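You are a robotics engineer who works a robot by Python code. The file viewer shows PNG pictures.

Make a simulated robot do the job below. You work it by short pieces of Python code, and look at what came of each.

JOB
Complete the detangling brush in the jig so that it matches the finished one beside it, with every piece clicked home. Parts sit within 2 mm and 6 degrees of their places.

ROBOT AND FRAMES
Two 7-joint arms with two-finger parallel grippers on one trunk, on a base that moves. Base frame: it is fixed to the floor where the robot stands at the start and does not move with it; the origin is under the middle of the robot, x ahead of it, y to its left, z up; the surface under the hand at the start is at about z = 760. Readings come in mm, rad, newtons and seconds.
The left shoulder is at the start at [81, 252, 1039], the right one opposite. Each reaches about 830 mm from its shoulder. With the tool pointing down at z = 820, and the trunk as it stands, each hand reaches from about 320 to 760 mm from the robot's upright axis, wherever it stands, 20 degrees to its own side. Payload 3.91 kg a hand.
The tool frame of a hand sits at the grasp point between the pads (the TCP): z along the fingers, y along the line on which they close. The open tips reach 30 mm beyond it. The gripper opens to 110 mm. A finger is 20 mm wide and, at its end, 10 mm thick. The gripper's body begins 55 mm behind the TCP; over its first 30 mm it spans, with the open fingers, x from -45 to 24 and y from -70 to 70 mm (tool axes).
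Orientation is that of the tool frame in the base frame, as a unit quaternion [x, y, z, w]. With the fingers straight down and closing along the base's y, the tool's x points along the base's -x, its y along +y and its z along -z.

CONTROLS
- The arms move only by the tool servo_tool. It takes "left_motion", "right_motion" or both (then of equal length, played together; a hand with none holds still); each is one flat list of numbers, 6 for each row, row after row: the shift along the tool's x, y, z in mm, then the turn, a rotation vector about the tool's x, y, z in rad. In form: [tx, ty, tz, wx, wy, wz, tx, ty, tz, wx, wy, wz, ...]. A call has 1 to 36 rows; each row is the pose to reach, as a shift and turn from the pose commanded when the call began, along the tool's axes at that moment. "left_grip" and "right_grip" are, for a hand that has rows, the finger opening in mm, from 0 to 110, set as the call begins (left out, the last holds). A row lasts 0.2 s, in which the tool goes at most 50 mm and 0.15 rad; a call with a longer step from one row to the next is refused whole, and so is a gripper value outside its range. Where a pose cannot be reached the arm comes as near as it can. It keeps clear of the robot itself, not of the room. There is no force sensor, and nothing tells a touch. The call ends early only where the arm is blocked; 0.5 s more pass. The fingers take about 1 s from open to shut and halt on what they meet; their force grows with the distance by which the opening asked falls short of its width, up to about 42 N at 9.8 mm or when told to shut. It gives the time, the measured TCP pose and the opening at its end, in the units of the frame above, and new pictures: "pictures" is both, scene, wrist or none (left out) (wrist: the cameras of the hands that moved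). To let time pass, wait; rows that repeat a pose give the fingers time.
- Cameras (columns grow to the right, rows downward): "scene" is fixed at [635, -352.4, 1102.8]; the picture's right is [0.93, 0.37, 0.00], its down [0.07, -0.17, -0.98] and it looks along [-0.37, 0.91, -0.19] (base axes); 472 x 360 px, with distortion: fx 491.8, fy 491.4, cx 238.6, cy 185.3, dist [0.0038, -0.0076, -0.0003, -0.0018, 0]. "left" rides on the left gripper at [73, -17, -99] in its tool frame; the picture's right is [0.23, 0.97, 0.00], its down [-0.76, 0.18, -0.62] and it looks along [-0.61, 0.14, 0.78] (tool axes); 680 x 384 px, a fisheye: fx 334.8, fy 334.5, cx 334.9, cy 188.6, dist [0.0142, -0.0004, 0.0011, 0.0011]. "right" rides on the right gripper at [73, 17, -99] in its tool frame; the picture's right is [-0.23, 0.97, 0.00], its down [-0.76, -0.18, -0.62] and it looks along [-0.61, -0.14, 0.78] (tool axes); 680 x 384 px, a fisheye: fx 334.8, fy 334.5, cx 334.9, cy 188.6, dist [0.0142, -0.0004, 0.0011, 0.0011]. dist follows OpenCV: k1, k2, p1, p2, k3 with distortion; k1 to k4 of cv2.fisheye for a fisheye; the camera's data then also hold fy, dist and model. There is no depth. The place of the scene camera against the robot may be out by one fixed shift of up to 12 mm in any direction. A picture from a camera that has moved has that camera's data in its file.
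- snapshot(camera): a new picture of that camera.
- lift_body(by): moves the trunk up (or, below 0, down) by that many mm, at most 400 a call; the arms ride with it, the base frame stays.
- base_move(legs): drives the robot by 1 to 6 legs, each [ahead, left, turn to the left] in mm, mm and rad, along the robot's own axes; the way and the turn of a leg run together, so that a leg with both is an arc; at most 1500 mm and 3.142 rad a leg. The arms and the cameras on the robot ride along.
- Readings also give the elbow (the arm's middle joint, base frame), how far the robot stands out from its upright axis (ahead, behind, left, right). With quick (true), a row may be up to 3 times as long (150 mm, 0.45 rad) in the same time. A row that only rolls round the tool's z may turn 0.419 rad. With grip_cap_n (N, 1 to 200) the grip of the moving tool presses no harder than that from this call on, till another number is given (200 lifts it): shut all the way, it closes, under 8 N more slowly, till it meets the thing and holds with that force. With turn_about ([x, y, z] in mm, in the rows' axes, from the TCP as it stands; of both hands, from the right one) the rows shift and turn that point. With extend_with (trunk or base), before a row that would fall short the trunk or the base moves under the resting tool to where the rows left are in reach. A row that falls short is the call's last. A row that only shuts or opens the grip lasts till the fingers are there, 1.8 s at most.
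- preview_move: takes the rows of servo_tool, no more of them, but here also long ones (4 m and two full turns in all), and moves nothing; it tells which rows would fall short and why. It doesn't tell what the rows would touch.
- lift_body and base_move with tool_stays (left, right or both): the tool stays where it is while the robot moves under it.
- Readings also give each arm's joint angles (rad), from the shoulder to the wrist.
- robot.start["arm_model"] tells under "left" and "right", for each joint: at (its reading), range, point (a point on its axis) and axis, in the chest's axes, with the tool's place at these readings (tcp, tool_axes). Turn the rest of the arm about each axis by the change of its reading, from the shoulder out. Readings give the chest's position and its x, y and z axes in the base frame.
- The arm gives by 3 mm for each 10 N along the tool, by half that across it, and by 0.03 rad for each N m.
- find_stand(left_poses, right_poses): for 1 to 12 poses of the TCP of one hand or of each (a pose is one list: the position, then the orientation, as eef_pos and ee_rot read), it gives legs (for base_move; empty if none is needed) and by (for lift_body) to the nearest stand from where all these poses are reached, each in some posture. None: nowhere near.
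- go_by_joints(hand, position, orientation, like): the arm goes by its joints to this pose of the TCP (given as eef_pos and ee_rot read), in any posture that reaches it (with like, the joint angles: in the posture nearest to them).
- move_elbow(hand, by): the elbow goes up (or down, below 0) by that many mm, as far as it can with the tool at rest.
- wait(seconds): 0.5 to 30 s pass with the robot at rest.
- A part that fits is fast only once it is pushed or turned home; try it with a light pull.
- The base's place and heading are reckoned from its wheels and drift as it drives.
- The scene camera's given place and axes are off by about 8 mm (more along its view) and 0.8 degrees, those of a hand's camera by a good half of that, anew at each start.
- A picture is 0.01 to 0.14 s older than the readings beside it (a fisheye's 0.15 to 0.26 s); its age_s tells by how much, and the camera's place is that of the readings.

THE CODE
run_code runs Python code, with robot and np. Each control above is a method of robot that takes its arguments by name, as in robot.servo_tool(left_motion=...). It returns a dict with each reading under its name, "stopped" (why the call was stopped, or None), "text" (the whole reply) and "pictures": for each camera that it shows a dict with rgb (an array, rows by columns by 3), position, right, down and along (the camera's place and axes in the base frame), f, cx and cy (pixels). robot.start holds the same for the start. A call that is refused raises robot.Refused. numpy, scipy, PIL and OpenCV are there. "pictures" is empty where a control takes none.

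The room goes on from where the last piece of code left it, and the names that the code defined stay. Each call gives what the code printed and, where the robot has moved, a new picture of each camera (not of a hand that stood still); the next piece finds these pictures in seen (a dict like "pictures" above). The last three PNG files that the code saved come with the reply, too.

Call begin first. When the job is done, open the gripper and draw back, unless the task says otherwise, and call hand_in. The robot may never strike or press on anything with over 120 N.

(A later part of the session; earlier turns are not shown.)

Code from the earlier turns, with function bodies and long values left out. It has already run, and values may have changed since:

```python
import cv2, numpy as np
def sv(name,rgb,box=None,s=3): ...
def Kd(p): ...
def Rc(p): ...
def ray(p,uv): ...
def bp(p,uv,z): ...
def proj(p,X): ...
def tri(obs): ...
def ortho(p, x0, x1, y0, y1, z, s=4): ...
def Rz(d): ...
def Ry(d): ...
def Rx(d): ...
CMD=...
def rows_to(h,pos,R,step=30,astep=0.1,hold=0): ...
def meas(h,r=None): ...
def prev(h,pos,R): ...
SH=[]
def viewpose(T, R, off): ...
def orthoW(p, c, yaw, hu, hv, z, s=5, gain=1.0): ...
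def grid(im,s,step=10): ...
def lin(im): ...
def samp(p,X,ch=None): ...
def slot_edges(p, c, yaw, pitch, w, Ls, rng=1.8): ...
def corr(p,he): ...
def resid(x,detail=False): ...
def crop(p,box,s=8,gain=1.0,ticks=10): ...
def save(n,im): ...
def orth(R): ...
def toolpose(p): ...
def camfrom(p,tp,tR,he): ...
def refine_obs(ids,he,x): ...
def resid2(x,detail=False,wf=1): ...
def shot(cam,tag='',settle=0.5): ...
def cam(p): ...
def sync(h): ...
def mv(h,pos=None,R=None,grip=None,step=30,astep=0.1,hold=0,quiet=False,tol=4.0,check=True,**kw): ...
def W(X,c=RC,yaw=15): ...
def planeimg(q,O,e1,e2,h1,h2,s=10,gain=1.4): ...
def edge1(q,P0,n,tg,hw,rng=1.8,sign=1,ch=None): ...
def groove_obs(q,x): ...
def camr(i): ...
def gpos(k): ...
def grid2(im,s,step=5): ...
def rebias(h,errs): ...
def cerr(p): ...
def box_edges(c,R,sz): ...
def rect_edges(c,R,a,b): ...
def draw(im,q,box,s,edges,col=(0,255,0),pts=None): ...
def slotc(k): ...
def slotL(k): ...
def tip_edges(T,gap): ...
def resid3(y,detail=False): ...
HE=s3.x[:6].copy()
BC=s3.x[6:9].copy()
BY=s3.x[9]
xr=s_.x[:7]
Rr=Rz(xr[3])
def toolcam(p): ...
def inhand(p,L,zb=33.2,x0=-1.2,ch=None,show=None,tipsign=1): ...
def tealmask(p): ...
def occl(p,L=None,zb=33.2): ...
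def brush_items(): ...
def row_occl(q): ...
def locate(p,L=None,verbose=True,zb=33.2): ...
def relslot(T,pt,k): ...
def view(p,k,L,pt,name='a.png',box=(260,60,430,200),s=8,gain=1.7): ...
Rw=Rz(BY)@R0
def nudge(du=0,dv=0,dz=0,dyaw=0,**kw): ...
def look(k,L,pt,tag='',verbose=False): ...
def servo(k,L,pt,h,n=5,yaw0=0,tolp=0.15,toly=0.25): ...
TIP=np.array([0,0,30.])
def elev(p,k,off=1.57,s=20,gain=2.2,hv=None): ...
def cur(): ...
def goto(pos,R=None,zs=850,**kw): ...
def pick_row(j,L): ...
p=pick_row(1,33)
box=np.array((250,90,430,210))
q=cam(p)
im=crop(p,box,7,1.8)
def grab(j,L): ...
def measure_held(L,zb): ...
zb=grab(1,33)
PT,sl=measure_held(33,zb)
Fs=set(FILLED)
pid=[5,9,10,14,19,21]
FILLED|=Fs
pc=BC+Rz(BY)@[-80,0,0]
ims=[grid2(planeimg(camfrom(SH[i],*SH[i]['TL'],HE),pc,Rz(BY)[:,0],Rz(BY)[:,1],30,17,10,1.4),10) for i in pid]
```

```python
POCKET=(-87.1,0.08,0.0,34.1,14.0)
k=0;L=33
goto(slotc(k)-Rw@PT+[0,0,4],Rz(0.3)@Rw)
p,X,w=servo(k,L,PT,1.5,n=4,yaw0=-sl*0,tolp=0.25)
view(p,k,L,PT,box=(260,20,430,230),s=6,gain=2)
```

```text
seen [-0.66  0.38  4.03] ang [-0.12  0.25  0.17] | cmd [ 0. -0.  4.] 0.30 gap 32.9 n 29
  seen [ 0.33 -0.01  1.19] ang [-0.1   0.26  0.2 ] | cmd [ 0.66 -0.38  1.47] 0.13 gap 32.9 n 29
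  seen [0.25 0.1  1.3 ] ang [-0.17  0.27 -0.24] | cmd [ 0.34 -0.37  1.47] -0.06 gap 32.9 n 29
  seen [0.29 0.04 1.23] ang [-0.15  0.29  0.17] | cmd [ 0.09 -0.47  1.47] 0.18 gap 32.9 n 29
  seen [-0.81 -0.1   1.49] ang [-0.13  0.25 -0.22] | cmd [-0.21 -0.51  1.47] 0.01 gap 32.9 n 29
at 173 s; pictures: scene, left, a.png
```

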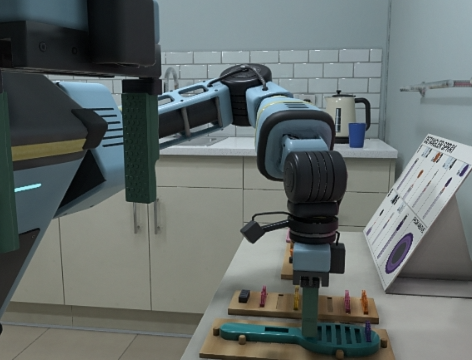

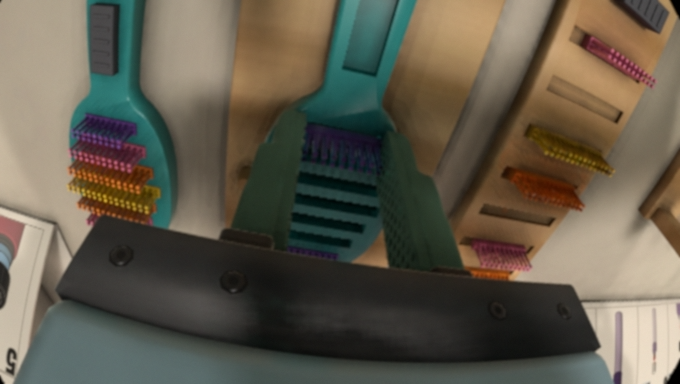

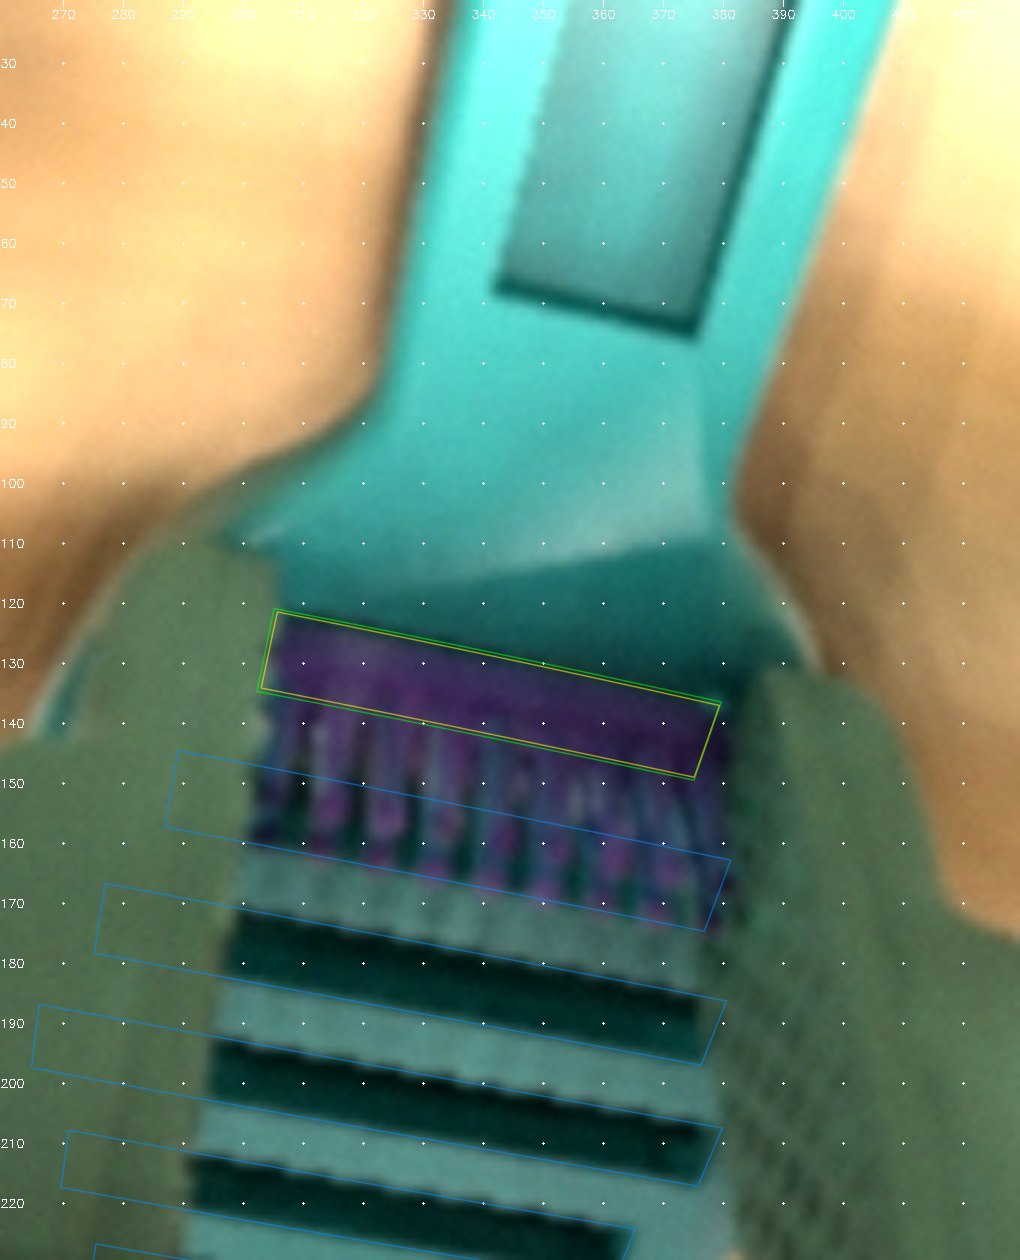

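```python
def align(k,L,pt,h=1.2,n=8,yaw0=0,tolp=0.33,toly=0.45):
    p,X,w=look(k,L,pt)
    for i in range(n):
        if max(abs(X[0]),abs(X[1]))<tolp and abs(w[2]-yaw0)<toly and abs(X[2]-h)<0.8: break
        f=lambda e: 0 if abs(e)<tolp*0.6 else -0.7*e
        nudge(f(X[0]),f(X[1]),(h-X[2]) if abs(h-X[2])>0.7 else 0,-0.7*(w[2]-yaw0) if abs(w[2]-yaw0)>toly*0.8 else 0)
        p,X,w=look(k,L,pt)
    return p,X,w
def lower(k,L,pt,X):
    tgt=-(pt[2]-30)+0.2
    z=X[2]
    while z>tgt+0.3:
        dz=max(-1.5,tgt-z);nudge(0,0,dz,tol=6);z+=dz
        p,X,w=look(k,L,pt)
        if X[2]-z>1.2: print('BLOCKED');return p,X,False
    return p,X,True
p,X,w=align(k,L,PT)
p,X,ok=lower(k,L,PT,X)
view(p,k,L,PT,box=(270,80,410,190),s=10,gain=2.2)
```

```text
seen [-0.8  -0.07  1.4 ] ang [-0.13  0.25 -0.23] | cmd [-0.21 -0.51  1.47] 0.01 gap 32.9 n 29
  seen [-0.83 -0.04  1.45] ang [-0.14  0.25 -0.19] | cmd [ 0.35 -0.51  1.47] 0.01 gap 32.9 n 29
  seen [0.65 0.23 1.74] ang [-0.1   0.21 -0.3 ] | cmd [ 0.94 -0.51  1.47] 0.01 gap 32.9 n 27
  seen [0.66 0.2  1.78] ang [-0.1   0.21 -0.31] | cmd [ 0.48 -0.67  1.47] 0.01 gap 32.9 n 27
  seen [-0.1   0.16  1.62] ang [-0.15  0.26 -0.24] | cmd [ 0.02 -0.67  1.47] 0.01 gap 32.9 n 29
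  seen [-0.27  0.08  0.3 ] ang [-0.13  0.26 -0.28] | cmd [ 0.02 -0.67 -0.03] 0.01 gap 32.9 n 27
  seen [-0.12  0.03 -0.93] ang [-0.15  0.25 -0.35] | cmd [ 0.02 -0.67 -1.53] 0.01 gap 32.9 n 27
  seen [-0.21  0.04 -2.23] ang [-0.13  0.26 -0.25] | cmd [ 0.02 -0.67 -3.03] 0.01 gap 32.9 n 26
  seen [-0.26 -0.07 -3.69] ang [-0.08  0.22 -0.34] | cmd [ 0.02 -0.67 -3.75] 0.01 gap 32.9 n 25
at 181 s; pictures: scene, left, a.png
```

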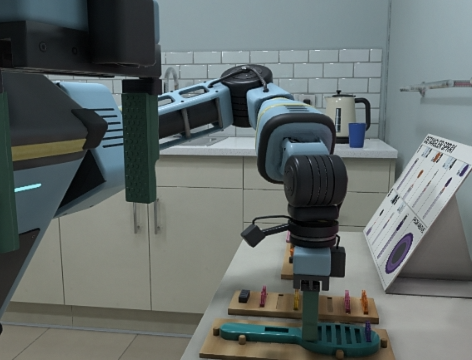

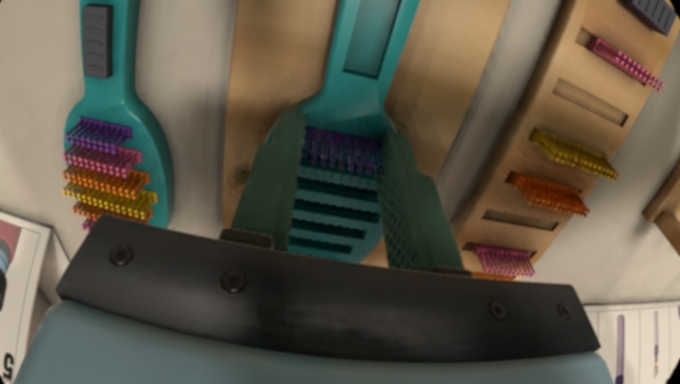

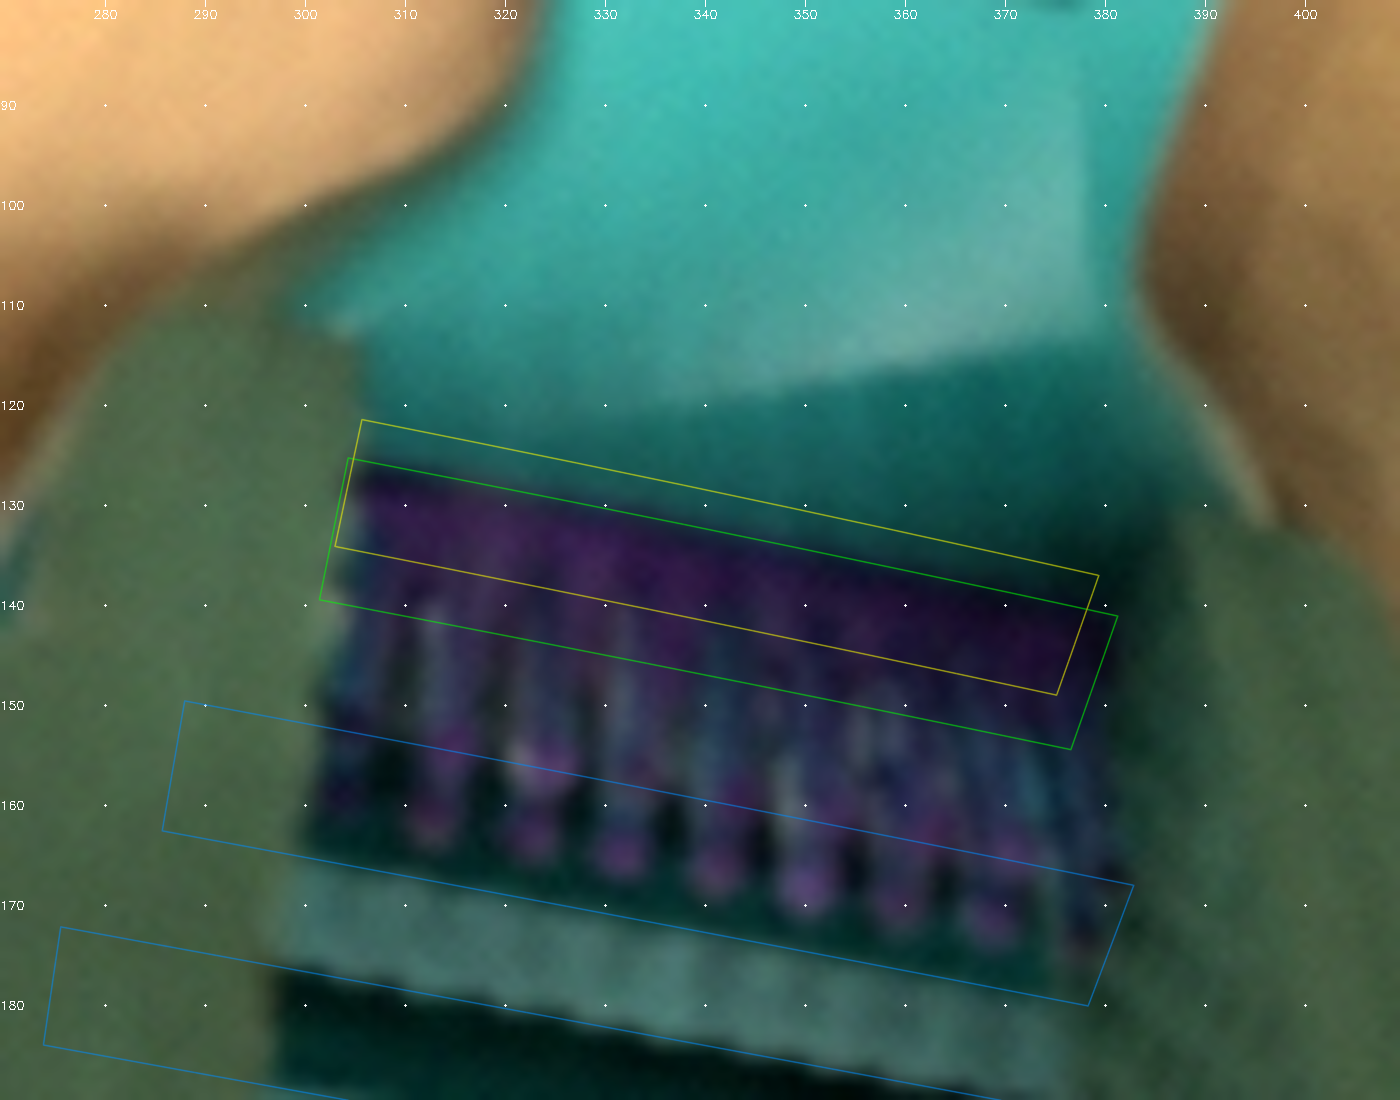

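```python
def release_press(k,L,du=0.0,over=7.0,gap=6):
    mv('left',grip=L+9,hold=3,quiet=True)
    p0,X,w=look(k,L,PT)
    FILLED.add(k)
    nudge(0,0,24,step=8)
    mv('left',grip=gap,hold=2,quiet=True,grip_cap_n=25)
    p,X,w=look(k,None,TIP)
    nudge(du-X[0],-X[1],18.5-X[2]);p,X,w=look(k,None,TIP)
    z=X[2]
    for tgt in (16.2-1.5,16.2-4,16.2-over):
        nudge(0,0,tgt-z,tol=12,step=1);z=tgt;p,X,w=look(k,None,TIP)
    nudge(0,0,23-z,step=3,tol=6)
    return p0,X[2]
def pull(k,L):
    mv('left',grip=L+9,hold=2,quiet=True)
    p,X,w=look(k,L,TIP)
    nudge(-X[0],-X[1],2.0-X[2],step=6);p,X,w=look(k,L,TIP)
    mv('left',grip=L-12,hold=6,grip_cap_n=4,quiet=True);p0,X0,w=look(k,L,TIP)
    nudge(0,0,3,step=1);p1,X1,w=look(k,L,TIP,verbose=True)
    nudge(0,0,-3,step=1);mv('left',grip=L+10,hold=2,quiet=True);p,X,w=look(k,L,TIP)
    box=np.array((230,40,450,220))
    save('b.png',np.hstack([crop(p0,box,4,2.0),crop(p1,box,4,2.0)]))
    a=p0['rgb'].astype(float).mean(2);b=p1['rgb'].astype(float).mean(2);b*=a.mean()/b.mean()
    df=np.clip(128+4*(cv2.GaussianBlur(b-a,(0,0),0.8)),0,255).astype(np.uint8)
    save('c.png',cv2.resize(df[:240,150:530],None,fx=3,fy=3,interpolation=cv2.INTER_CUBIC))
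    nudge(0,0,35,step=12)
p0,zp=release_press(0,33)
save('a.png',crop(p0,(270,80,410,190),8,2.2))
pull(0,33)
```

```text
seen [-0.25 -0.05 -3.71] ang [-0.08  0.22 -0.34] | cmd [ 0.02 -0.67 -3.75] 0.01 gap 41.8 n 33
  seen [ 0.92  0.13 23.94] ang [-0.1   0.2  -0.55] | cmd [ 0.75 -0.47 24.05] 0.01 gap 7.1 n 11
  seen [-0.55 -0.14 18.73] ang [-0.12  0.24 -0.59] | cmd [-0.17 -0.61 18.61] 0.01 gap 7.1 n 11
  seen [-0.4   0.49 16.05] ang [-0.09  0.12 -0.49] | cmd [-0.17 -0.61 14.58] 0.01 gap 7.1 n 11
  seen [-0.39  0.48 16.01] ang [-0.02  0.02 -0.51] | cmd [-0.17 -0.61 12.08] 0.01 gap 7.1 n 11
  seen [-0.48  0.4  16.35] ang [-0.03 -0.06 -0.53] | cmd [-0.17 -0.61  9.08] 0.01 gap 7.1 n 11
  seen [-0.41  0.46 23.91] ang [-0.08  0.19 -0.23] | cmd [-0.17 -0.61 22.88] 0.01 gap 42.1 n 44
  seen [-0.29 -0.35  1.21] ang [-0.07  0.16 -0.3 ] | cmd [ 0.25 -1.07  0.97] 0.01 gap 42.1 n 33
  seen [-0.22  0.12  1.33] ang [-0.03  0.15 -0.34] | cmd [ 0.25 -1.07  0.97] 0.01 gap 32.0 n 26
locate n 19 7 rms 0.11 d [ 0.29  0.74 -0.95 -0.01  0.01  0.19]
  seen [-0.48  0.23  1.79] ang [-0.09  0.15 -0.16] | cmd [ 0.25 -1.07  3.97] 0.01 gap 32.0 n 26
  seen [-0.37  0.06  1.66] ang [-0.17  0.2  -0.34] | cmd [ 0.25 -1.07  0.97] 0.01 gap 42.6 n 37
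at 205 s; pictures: scene, left, a.png, b.png, c.png
```

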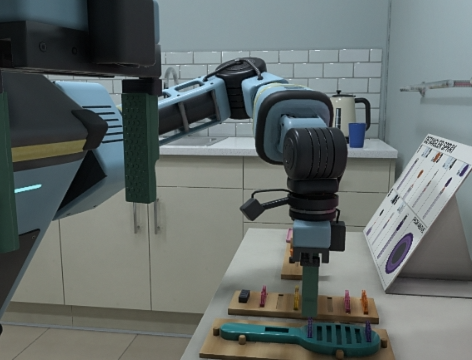

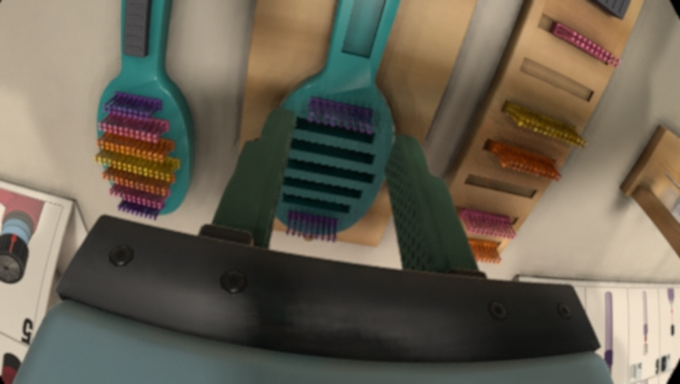

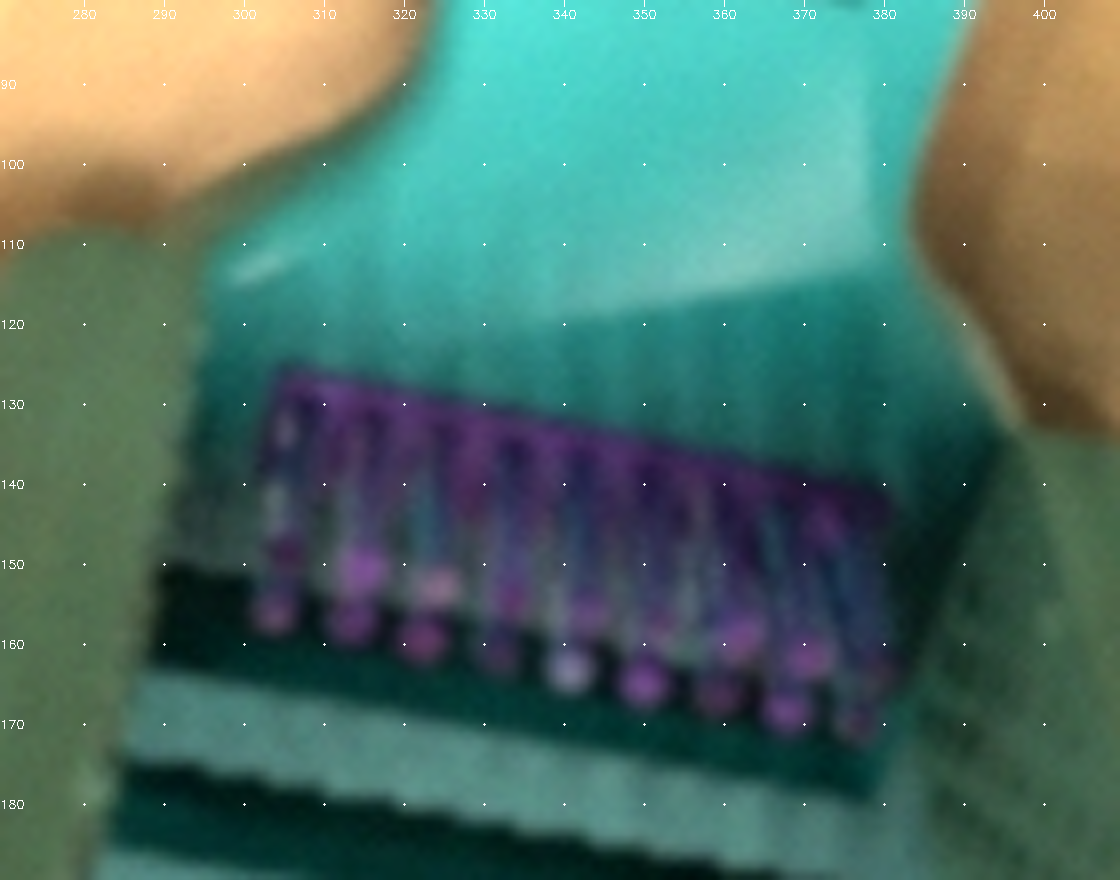

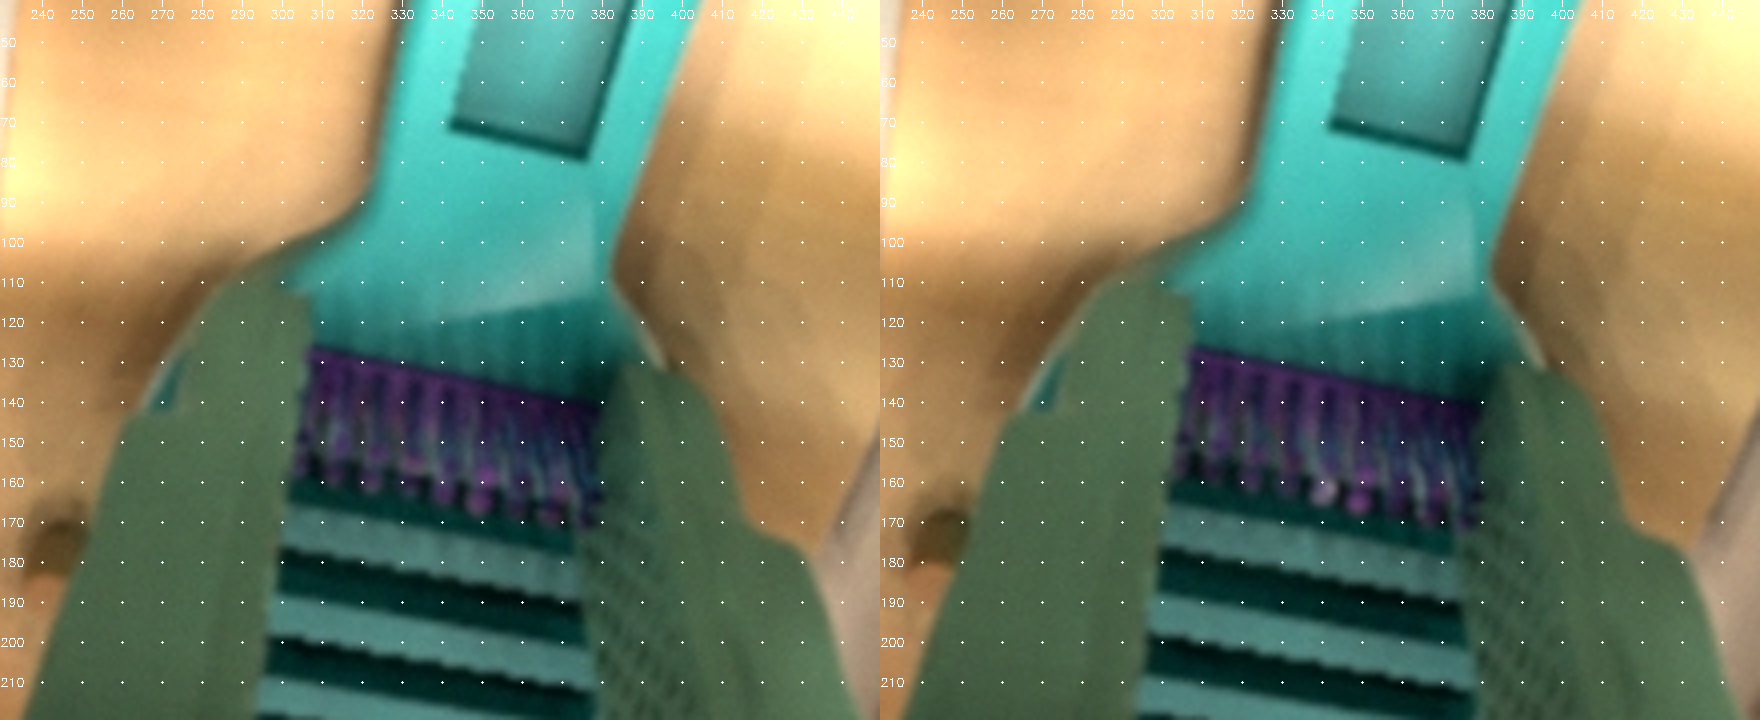

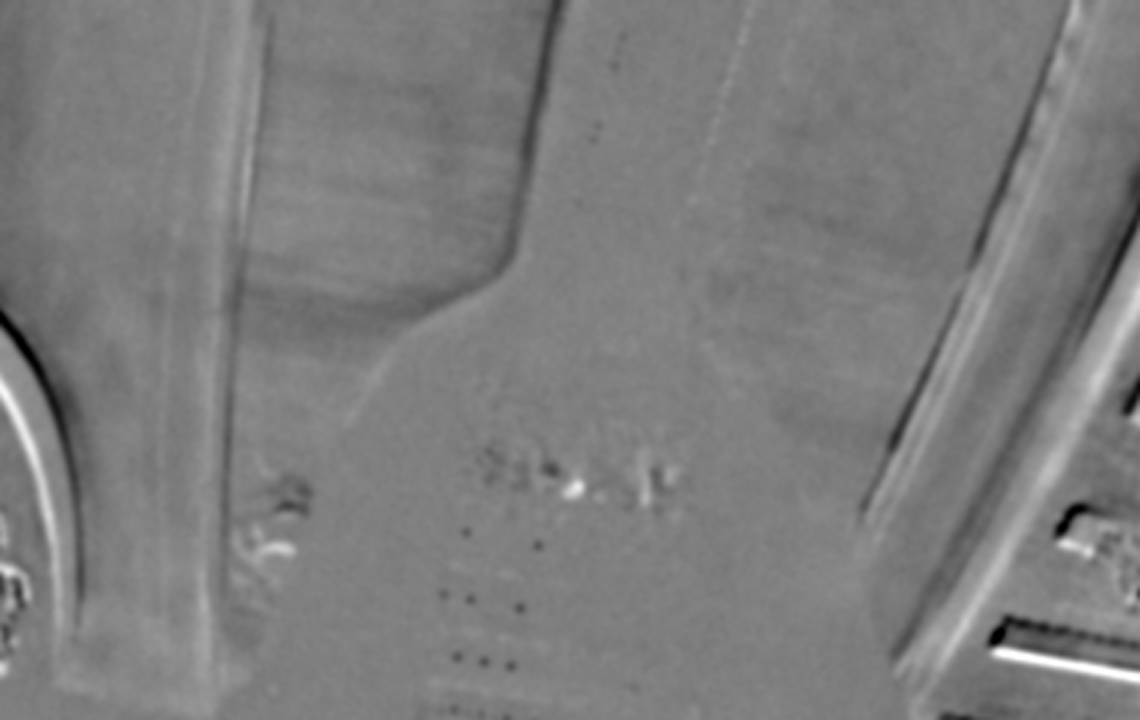

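```python
def pick_row(j,L):
    g=gpos(j)
    goto(g+[0,0,37],Rw,grip=L+12)
    p=shot('left','pre pick');e=(p['T'][0]-g)@Rr;print('pre',e)
    nudge(-0.5*e[0],-0.5*e[1],-5)
    p=shot('left','pre pick');e=(p['T'][0]-g)@Rr;print('pre',e)
    box=np.array((240,90,450,210));q=cam(p);im=crop(p,box,6,1.8)
    draw(im,q,box,6,rect_edges(gpos(j),Rr,xr[5],xr[6]));save('b.png',im)
    return p
p=pick_row(5,43);zb=grab(5,43);PT,sl=measure_held(43,zb)
```

```text
pre [-1.66  0.58 36.91]
pre [ 0.15  0.28 31.9 ]
gap 43.0 z cmd 31.8 z meas 31.898687838551268
front-bottom edge x 2.86 slope deg 0.32 sd 0.03
gap 43.0 PT 0.31216216216214976 33.64934391927563
at 216 s; pictures: scene, left, b.png, a.png
```

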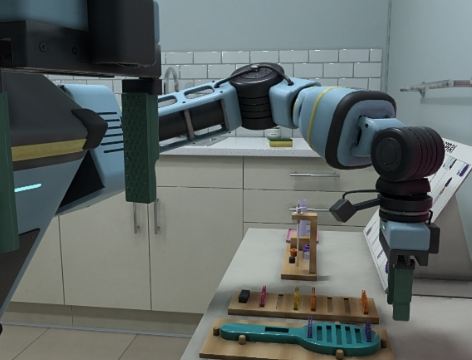

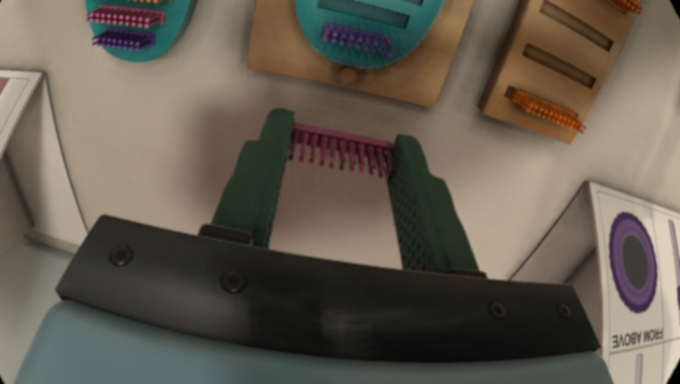

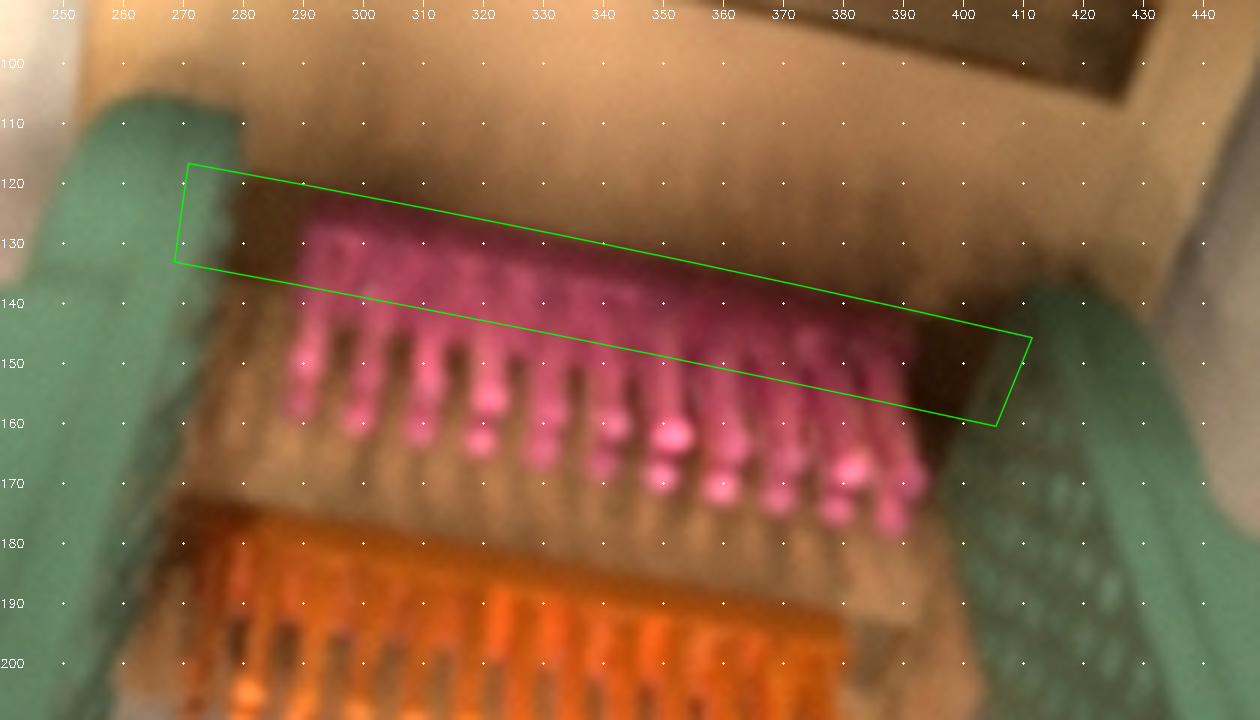

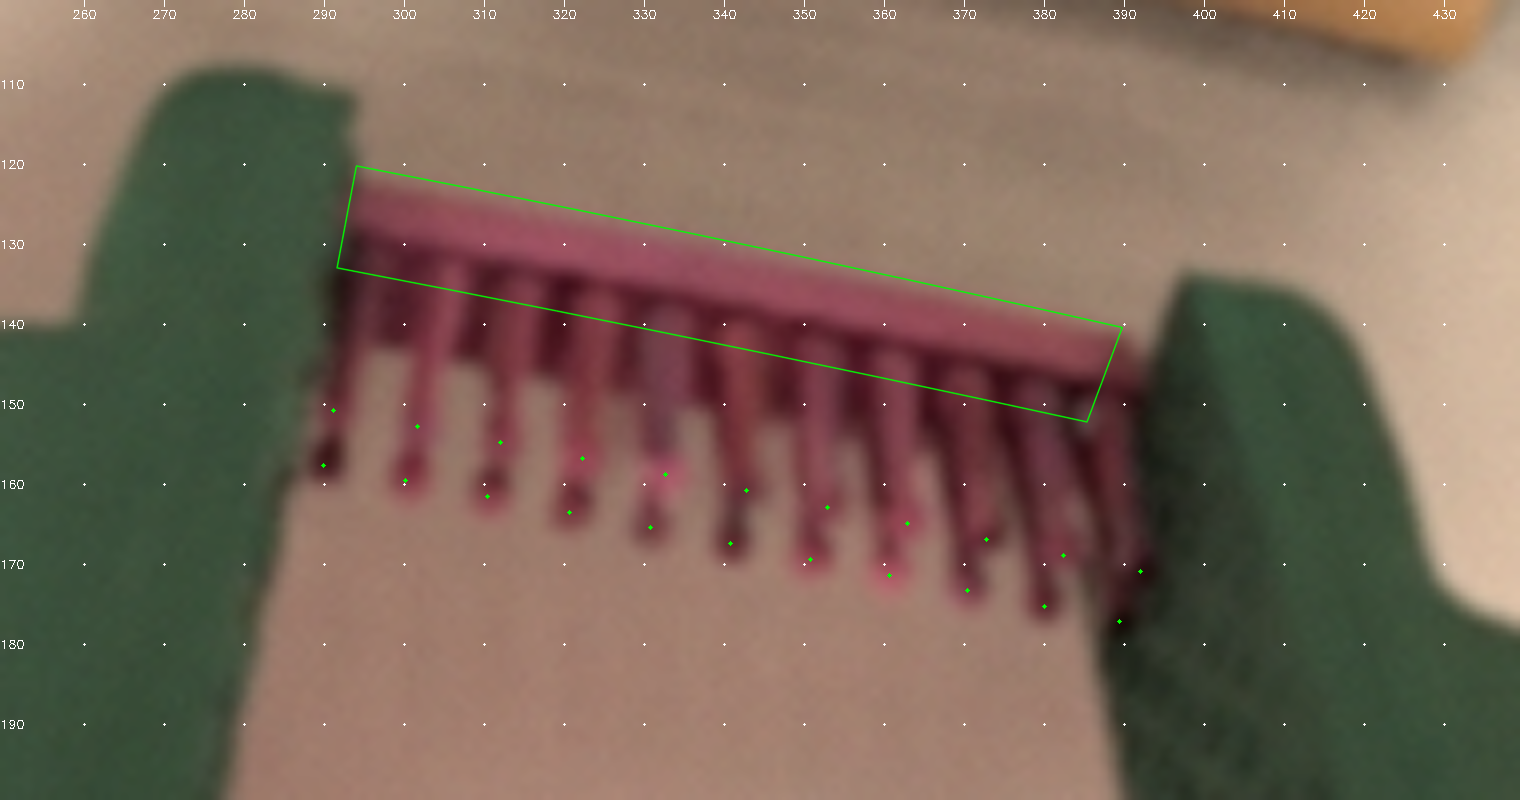

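```python
k=5;L=43
goto(slotc(k)-Rw@PT+[0,0,4],Rw)
p,X,w=align(k,L,PT,yaw0=-sl)
if max(abs(X[0]),abs(X[1]))<0.5:
    p,X,ok=lower(k,L,PT,X)
view(p,k,L,PT,box=(260,70,420,200),s=9,gain=2.2)
```

```text
seen [-1.55  0.58  3.64] ang [-0.11  0.17 -0.37] | cmd [0. 0. 4.] 0.00 gap 43.0 n 66
  seen [0.29 0.92 1.75] ang [-0.14  0.13 -0.3 ] | cmd [ 1.08 -0.41  1.56] 0.00 gap 43.0 n 64
  seen [0.33 0.85 1.9 ] ang [-0.14  0.13 -0.32] | cmd [ 0.88 -1.05  1.56] 0.00 gap 43.0 n 64
  seen [-0.32 -1.25  0.67] ang [-0.14  0.17 -0.32] | cmd [ 0.65 -1.65  0.86] 0.00 gap 43.0 n 66
  seen [-0.48 -0.22  0.87] ang [-0.16  0.15 -0.35] | cmd [ 0.87 -0.77  0.86] 0.00 gap 43.0 n 65
  seen [-0.49 -0.28  0.82] ang [-0.16  0.16 -0.36] | cmd [ 1.21 -0.62  0.86] 0.00 gap 43.0 n 64
  seen [ 0.45 -0.15  0.83] ang [-0.16  0.21 -0.33] | cmd [ 1.55 -0.42  0.86] 0.00 gap 43.0 n 65
  seen [ 0.46 -0.15  0.92] ang [-0.16  0.2  -0.33] | cmd [ 1.24 -0.42  0.86] 0.00 gap 43.0 n 64
  seen [-0.4  -0.2   0.71] ang [-0.12  0.15 -0.31] | cmd [ 0.92 -0.42  0.86] 0.00 gap 43.0 n 65
  seen [-0.36 -0.11 -0.46] ang [-0.16  0.17 -0.31] | cmd [ 0.92 -0.42 -0.64] 0.00 gap 43.0 n 63
  seen [-0.3  -0.21 -1.93] ang [-0.17  0.15 -0.31] | cmd [ 0.92 -0.42 -2.14] 0.00 gap 43.0 n 64
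  seen [-0.01 -0.21 -2.81] ang [-0.14  0.13 -0.32] | cmd [ 0.92 -0.42 -3.3 ] 0.00 gap 43.0 n 64
at 229 s; pictures: scene, left, a.png
```

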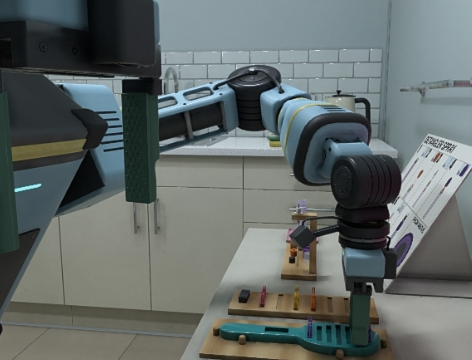

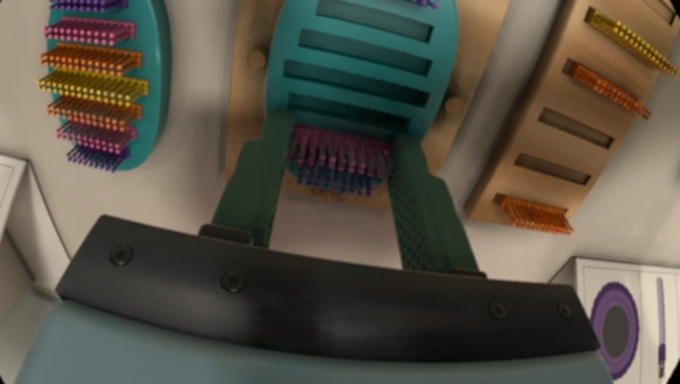

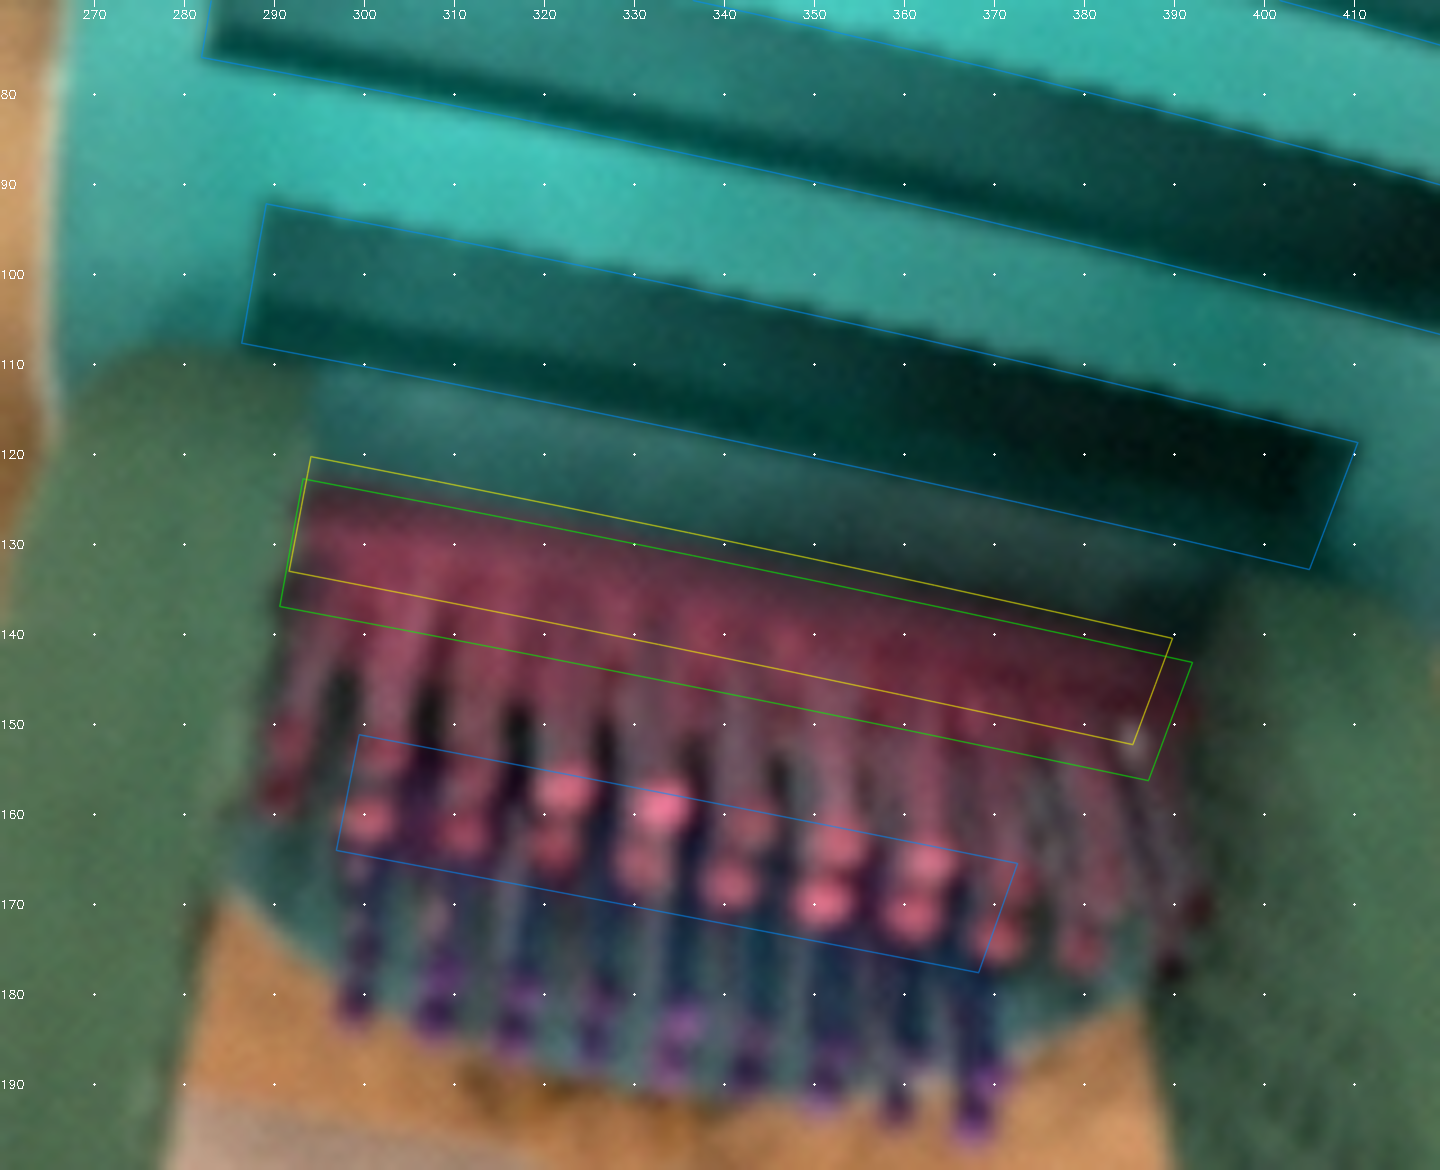

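```python
p0,zp=release_press(5,43,du=-2.5)
save('a.png',crop(p0,(260,80,420,200),7,2.2))
pull(5,43)
```

```text
seen [-0.01 -0.26 -2.78] ang [-0.14  0.13 -0.32] | cmd [ 0.92 -0.42 -3.3 ] 0.00 gap 52.0 n 66
  seen [ 0.02  0.6  25.45] ang [-0.14  0.11 -0.34] | cmd [ 1.23 -0.22 24.35] 0.00 gap 7.5 n 65
  seen [-2.96  0.29 17.72] ang [-0.16  0.2  -0.3 ] | cmd [-1.29 -0.83 17.39] 0.00 gap 7.5 n 69
  seen [-1.85  0.59 16.24] ang [-0.14  0.01 -0.34] | cmd [-1.29 -0.83 14.38] 0.00 gap 7.8 n 68
  seen [-1.87  0.5  16.24] ang [-0.12 -0.18 -0.34] | cmd [-1.29 -0.83 11.88] 0.00 gap 7.9 n 68
  seen [-1.82  0.49 16.12] ang [-0.11 -0.33 -0.3 ] | cmd [-1.29 -0.83  8.88] 0.00 gap 7.9 n 68
  seen [-2.37 -0.45 22.51] ang [-0.21  0.19 -0.26] | cmd [-1.29 -0.83 22.68] 0.00 gap 52.2 n 68
  seen [-0.55  0.92  2.44] ang [-0.22  0.12 -0.25] | cmd [ 1.07 -0.38  2.17] 0.00 gap 52.2 n 65
  seen [-0.5  0.1  2.7] ang [-0.22  0.06 -0.52] | cmd [ 1.07 -0.38  2.17] 0.00 gap 41.6 n 64
locate n 51 13 rms 0.16 d [-0.75  0.39 -0.67 -0.01 -0.   -0.09]
  seen [-0.51  0.13  2.74] ang [-0.2  0.1 -0.5] | cmd [ 1.07 -0.38  5.17] 0.00 gap 41.6 n 64
  seen [-0.45  0.17  2.37] ang [-0.22  0.14 -0.39] | cmd [ 1.07 -0.38  2.17] 0.00 gap 52.7 n 66
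at 252 s; pictures: scene, left, a.png, b.png, c.png
```

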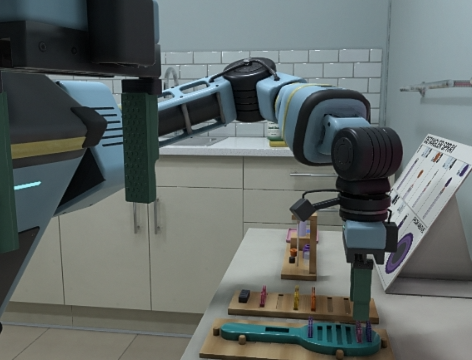

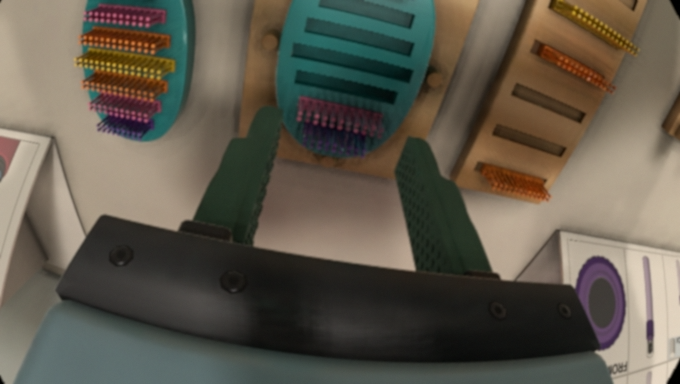

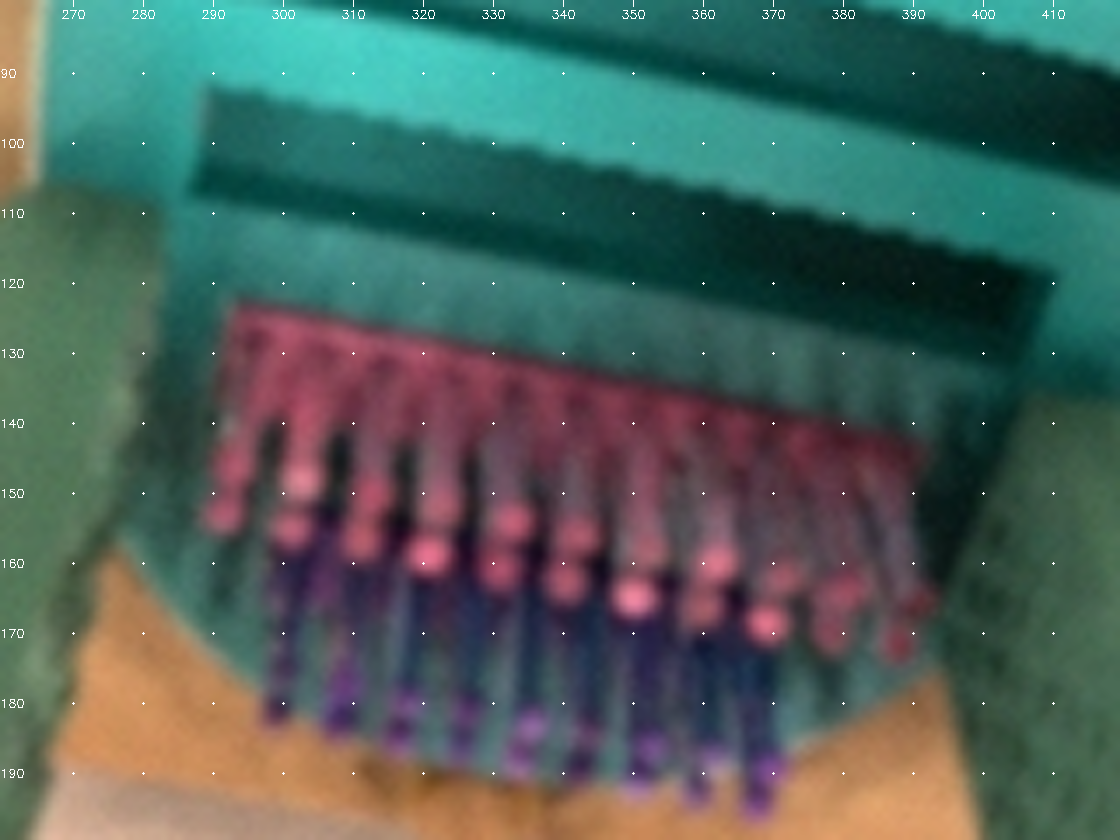

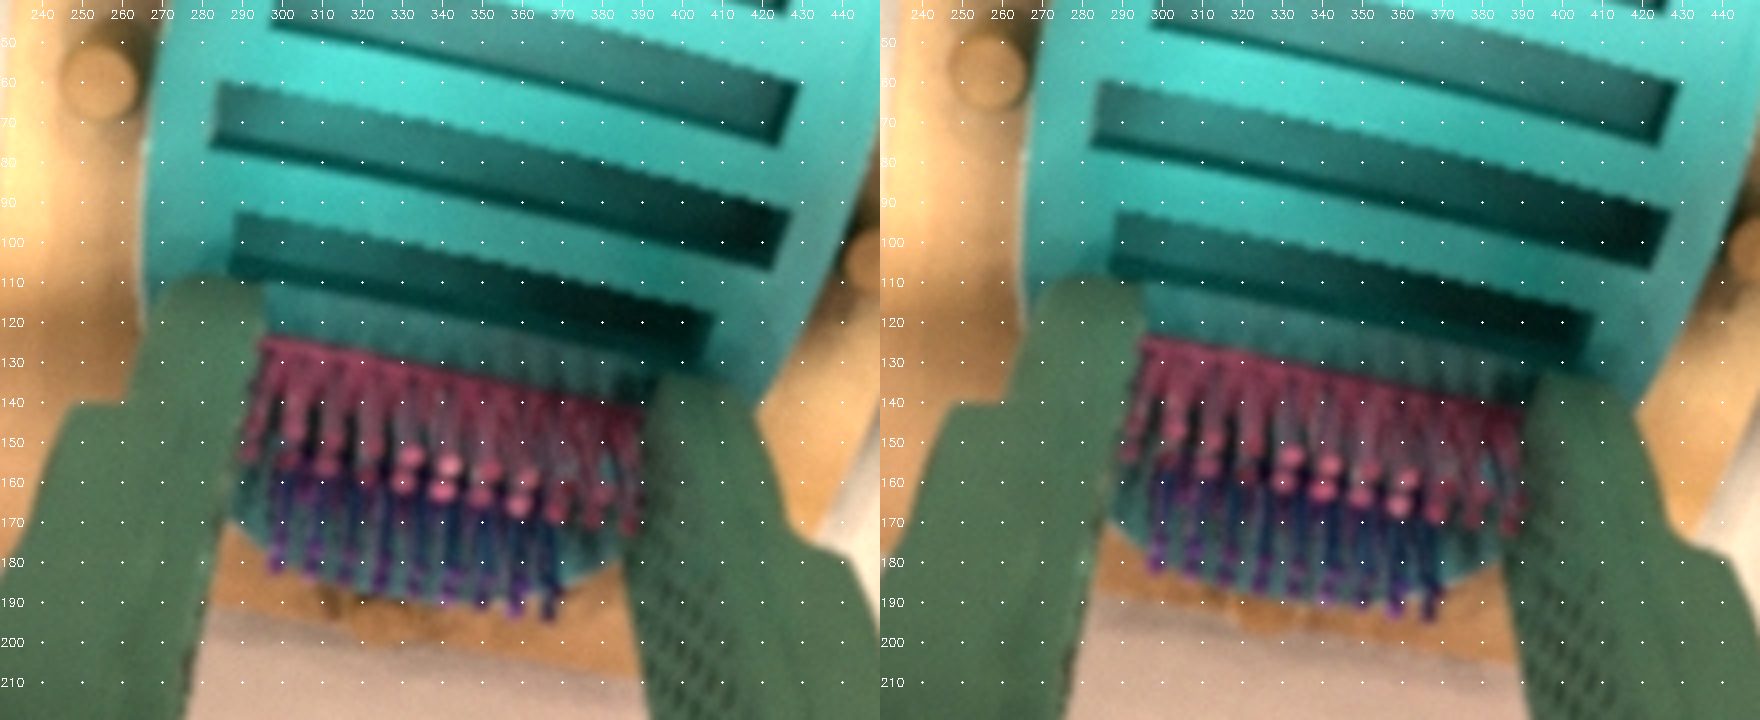

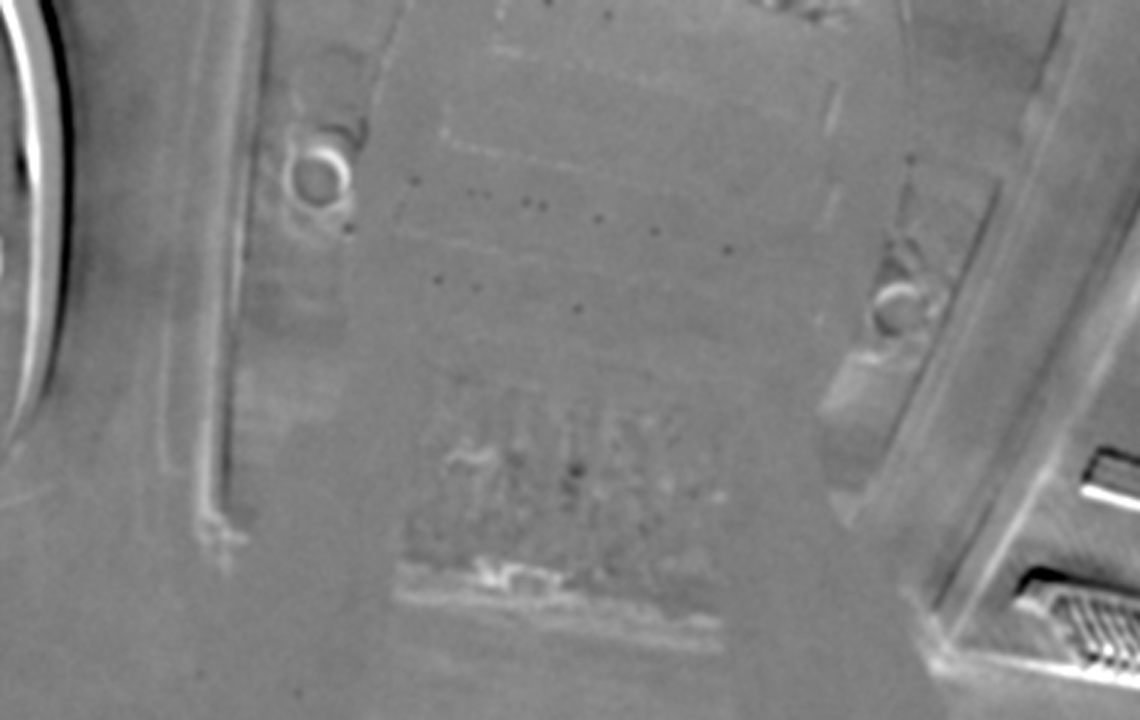

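```python
p=pick_row(0,43);zb=grab(0,43);PT,sl=measure_held(43,zb)
```

```text
pre [-0.8   0.97 36.45]
pre [-0.68  0.02 31.55]
gap 42.8 z cmd 31.8 z meas 31.55478038524393
front-bottom edge x 2.39 slope deg 0.37 sd 0.05
gap 42.8 PT -0.16111111111112075 33.47739019262196
at 264 s; pictures: scene, left, b.png, a.png
```

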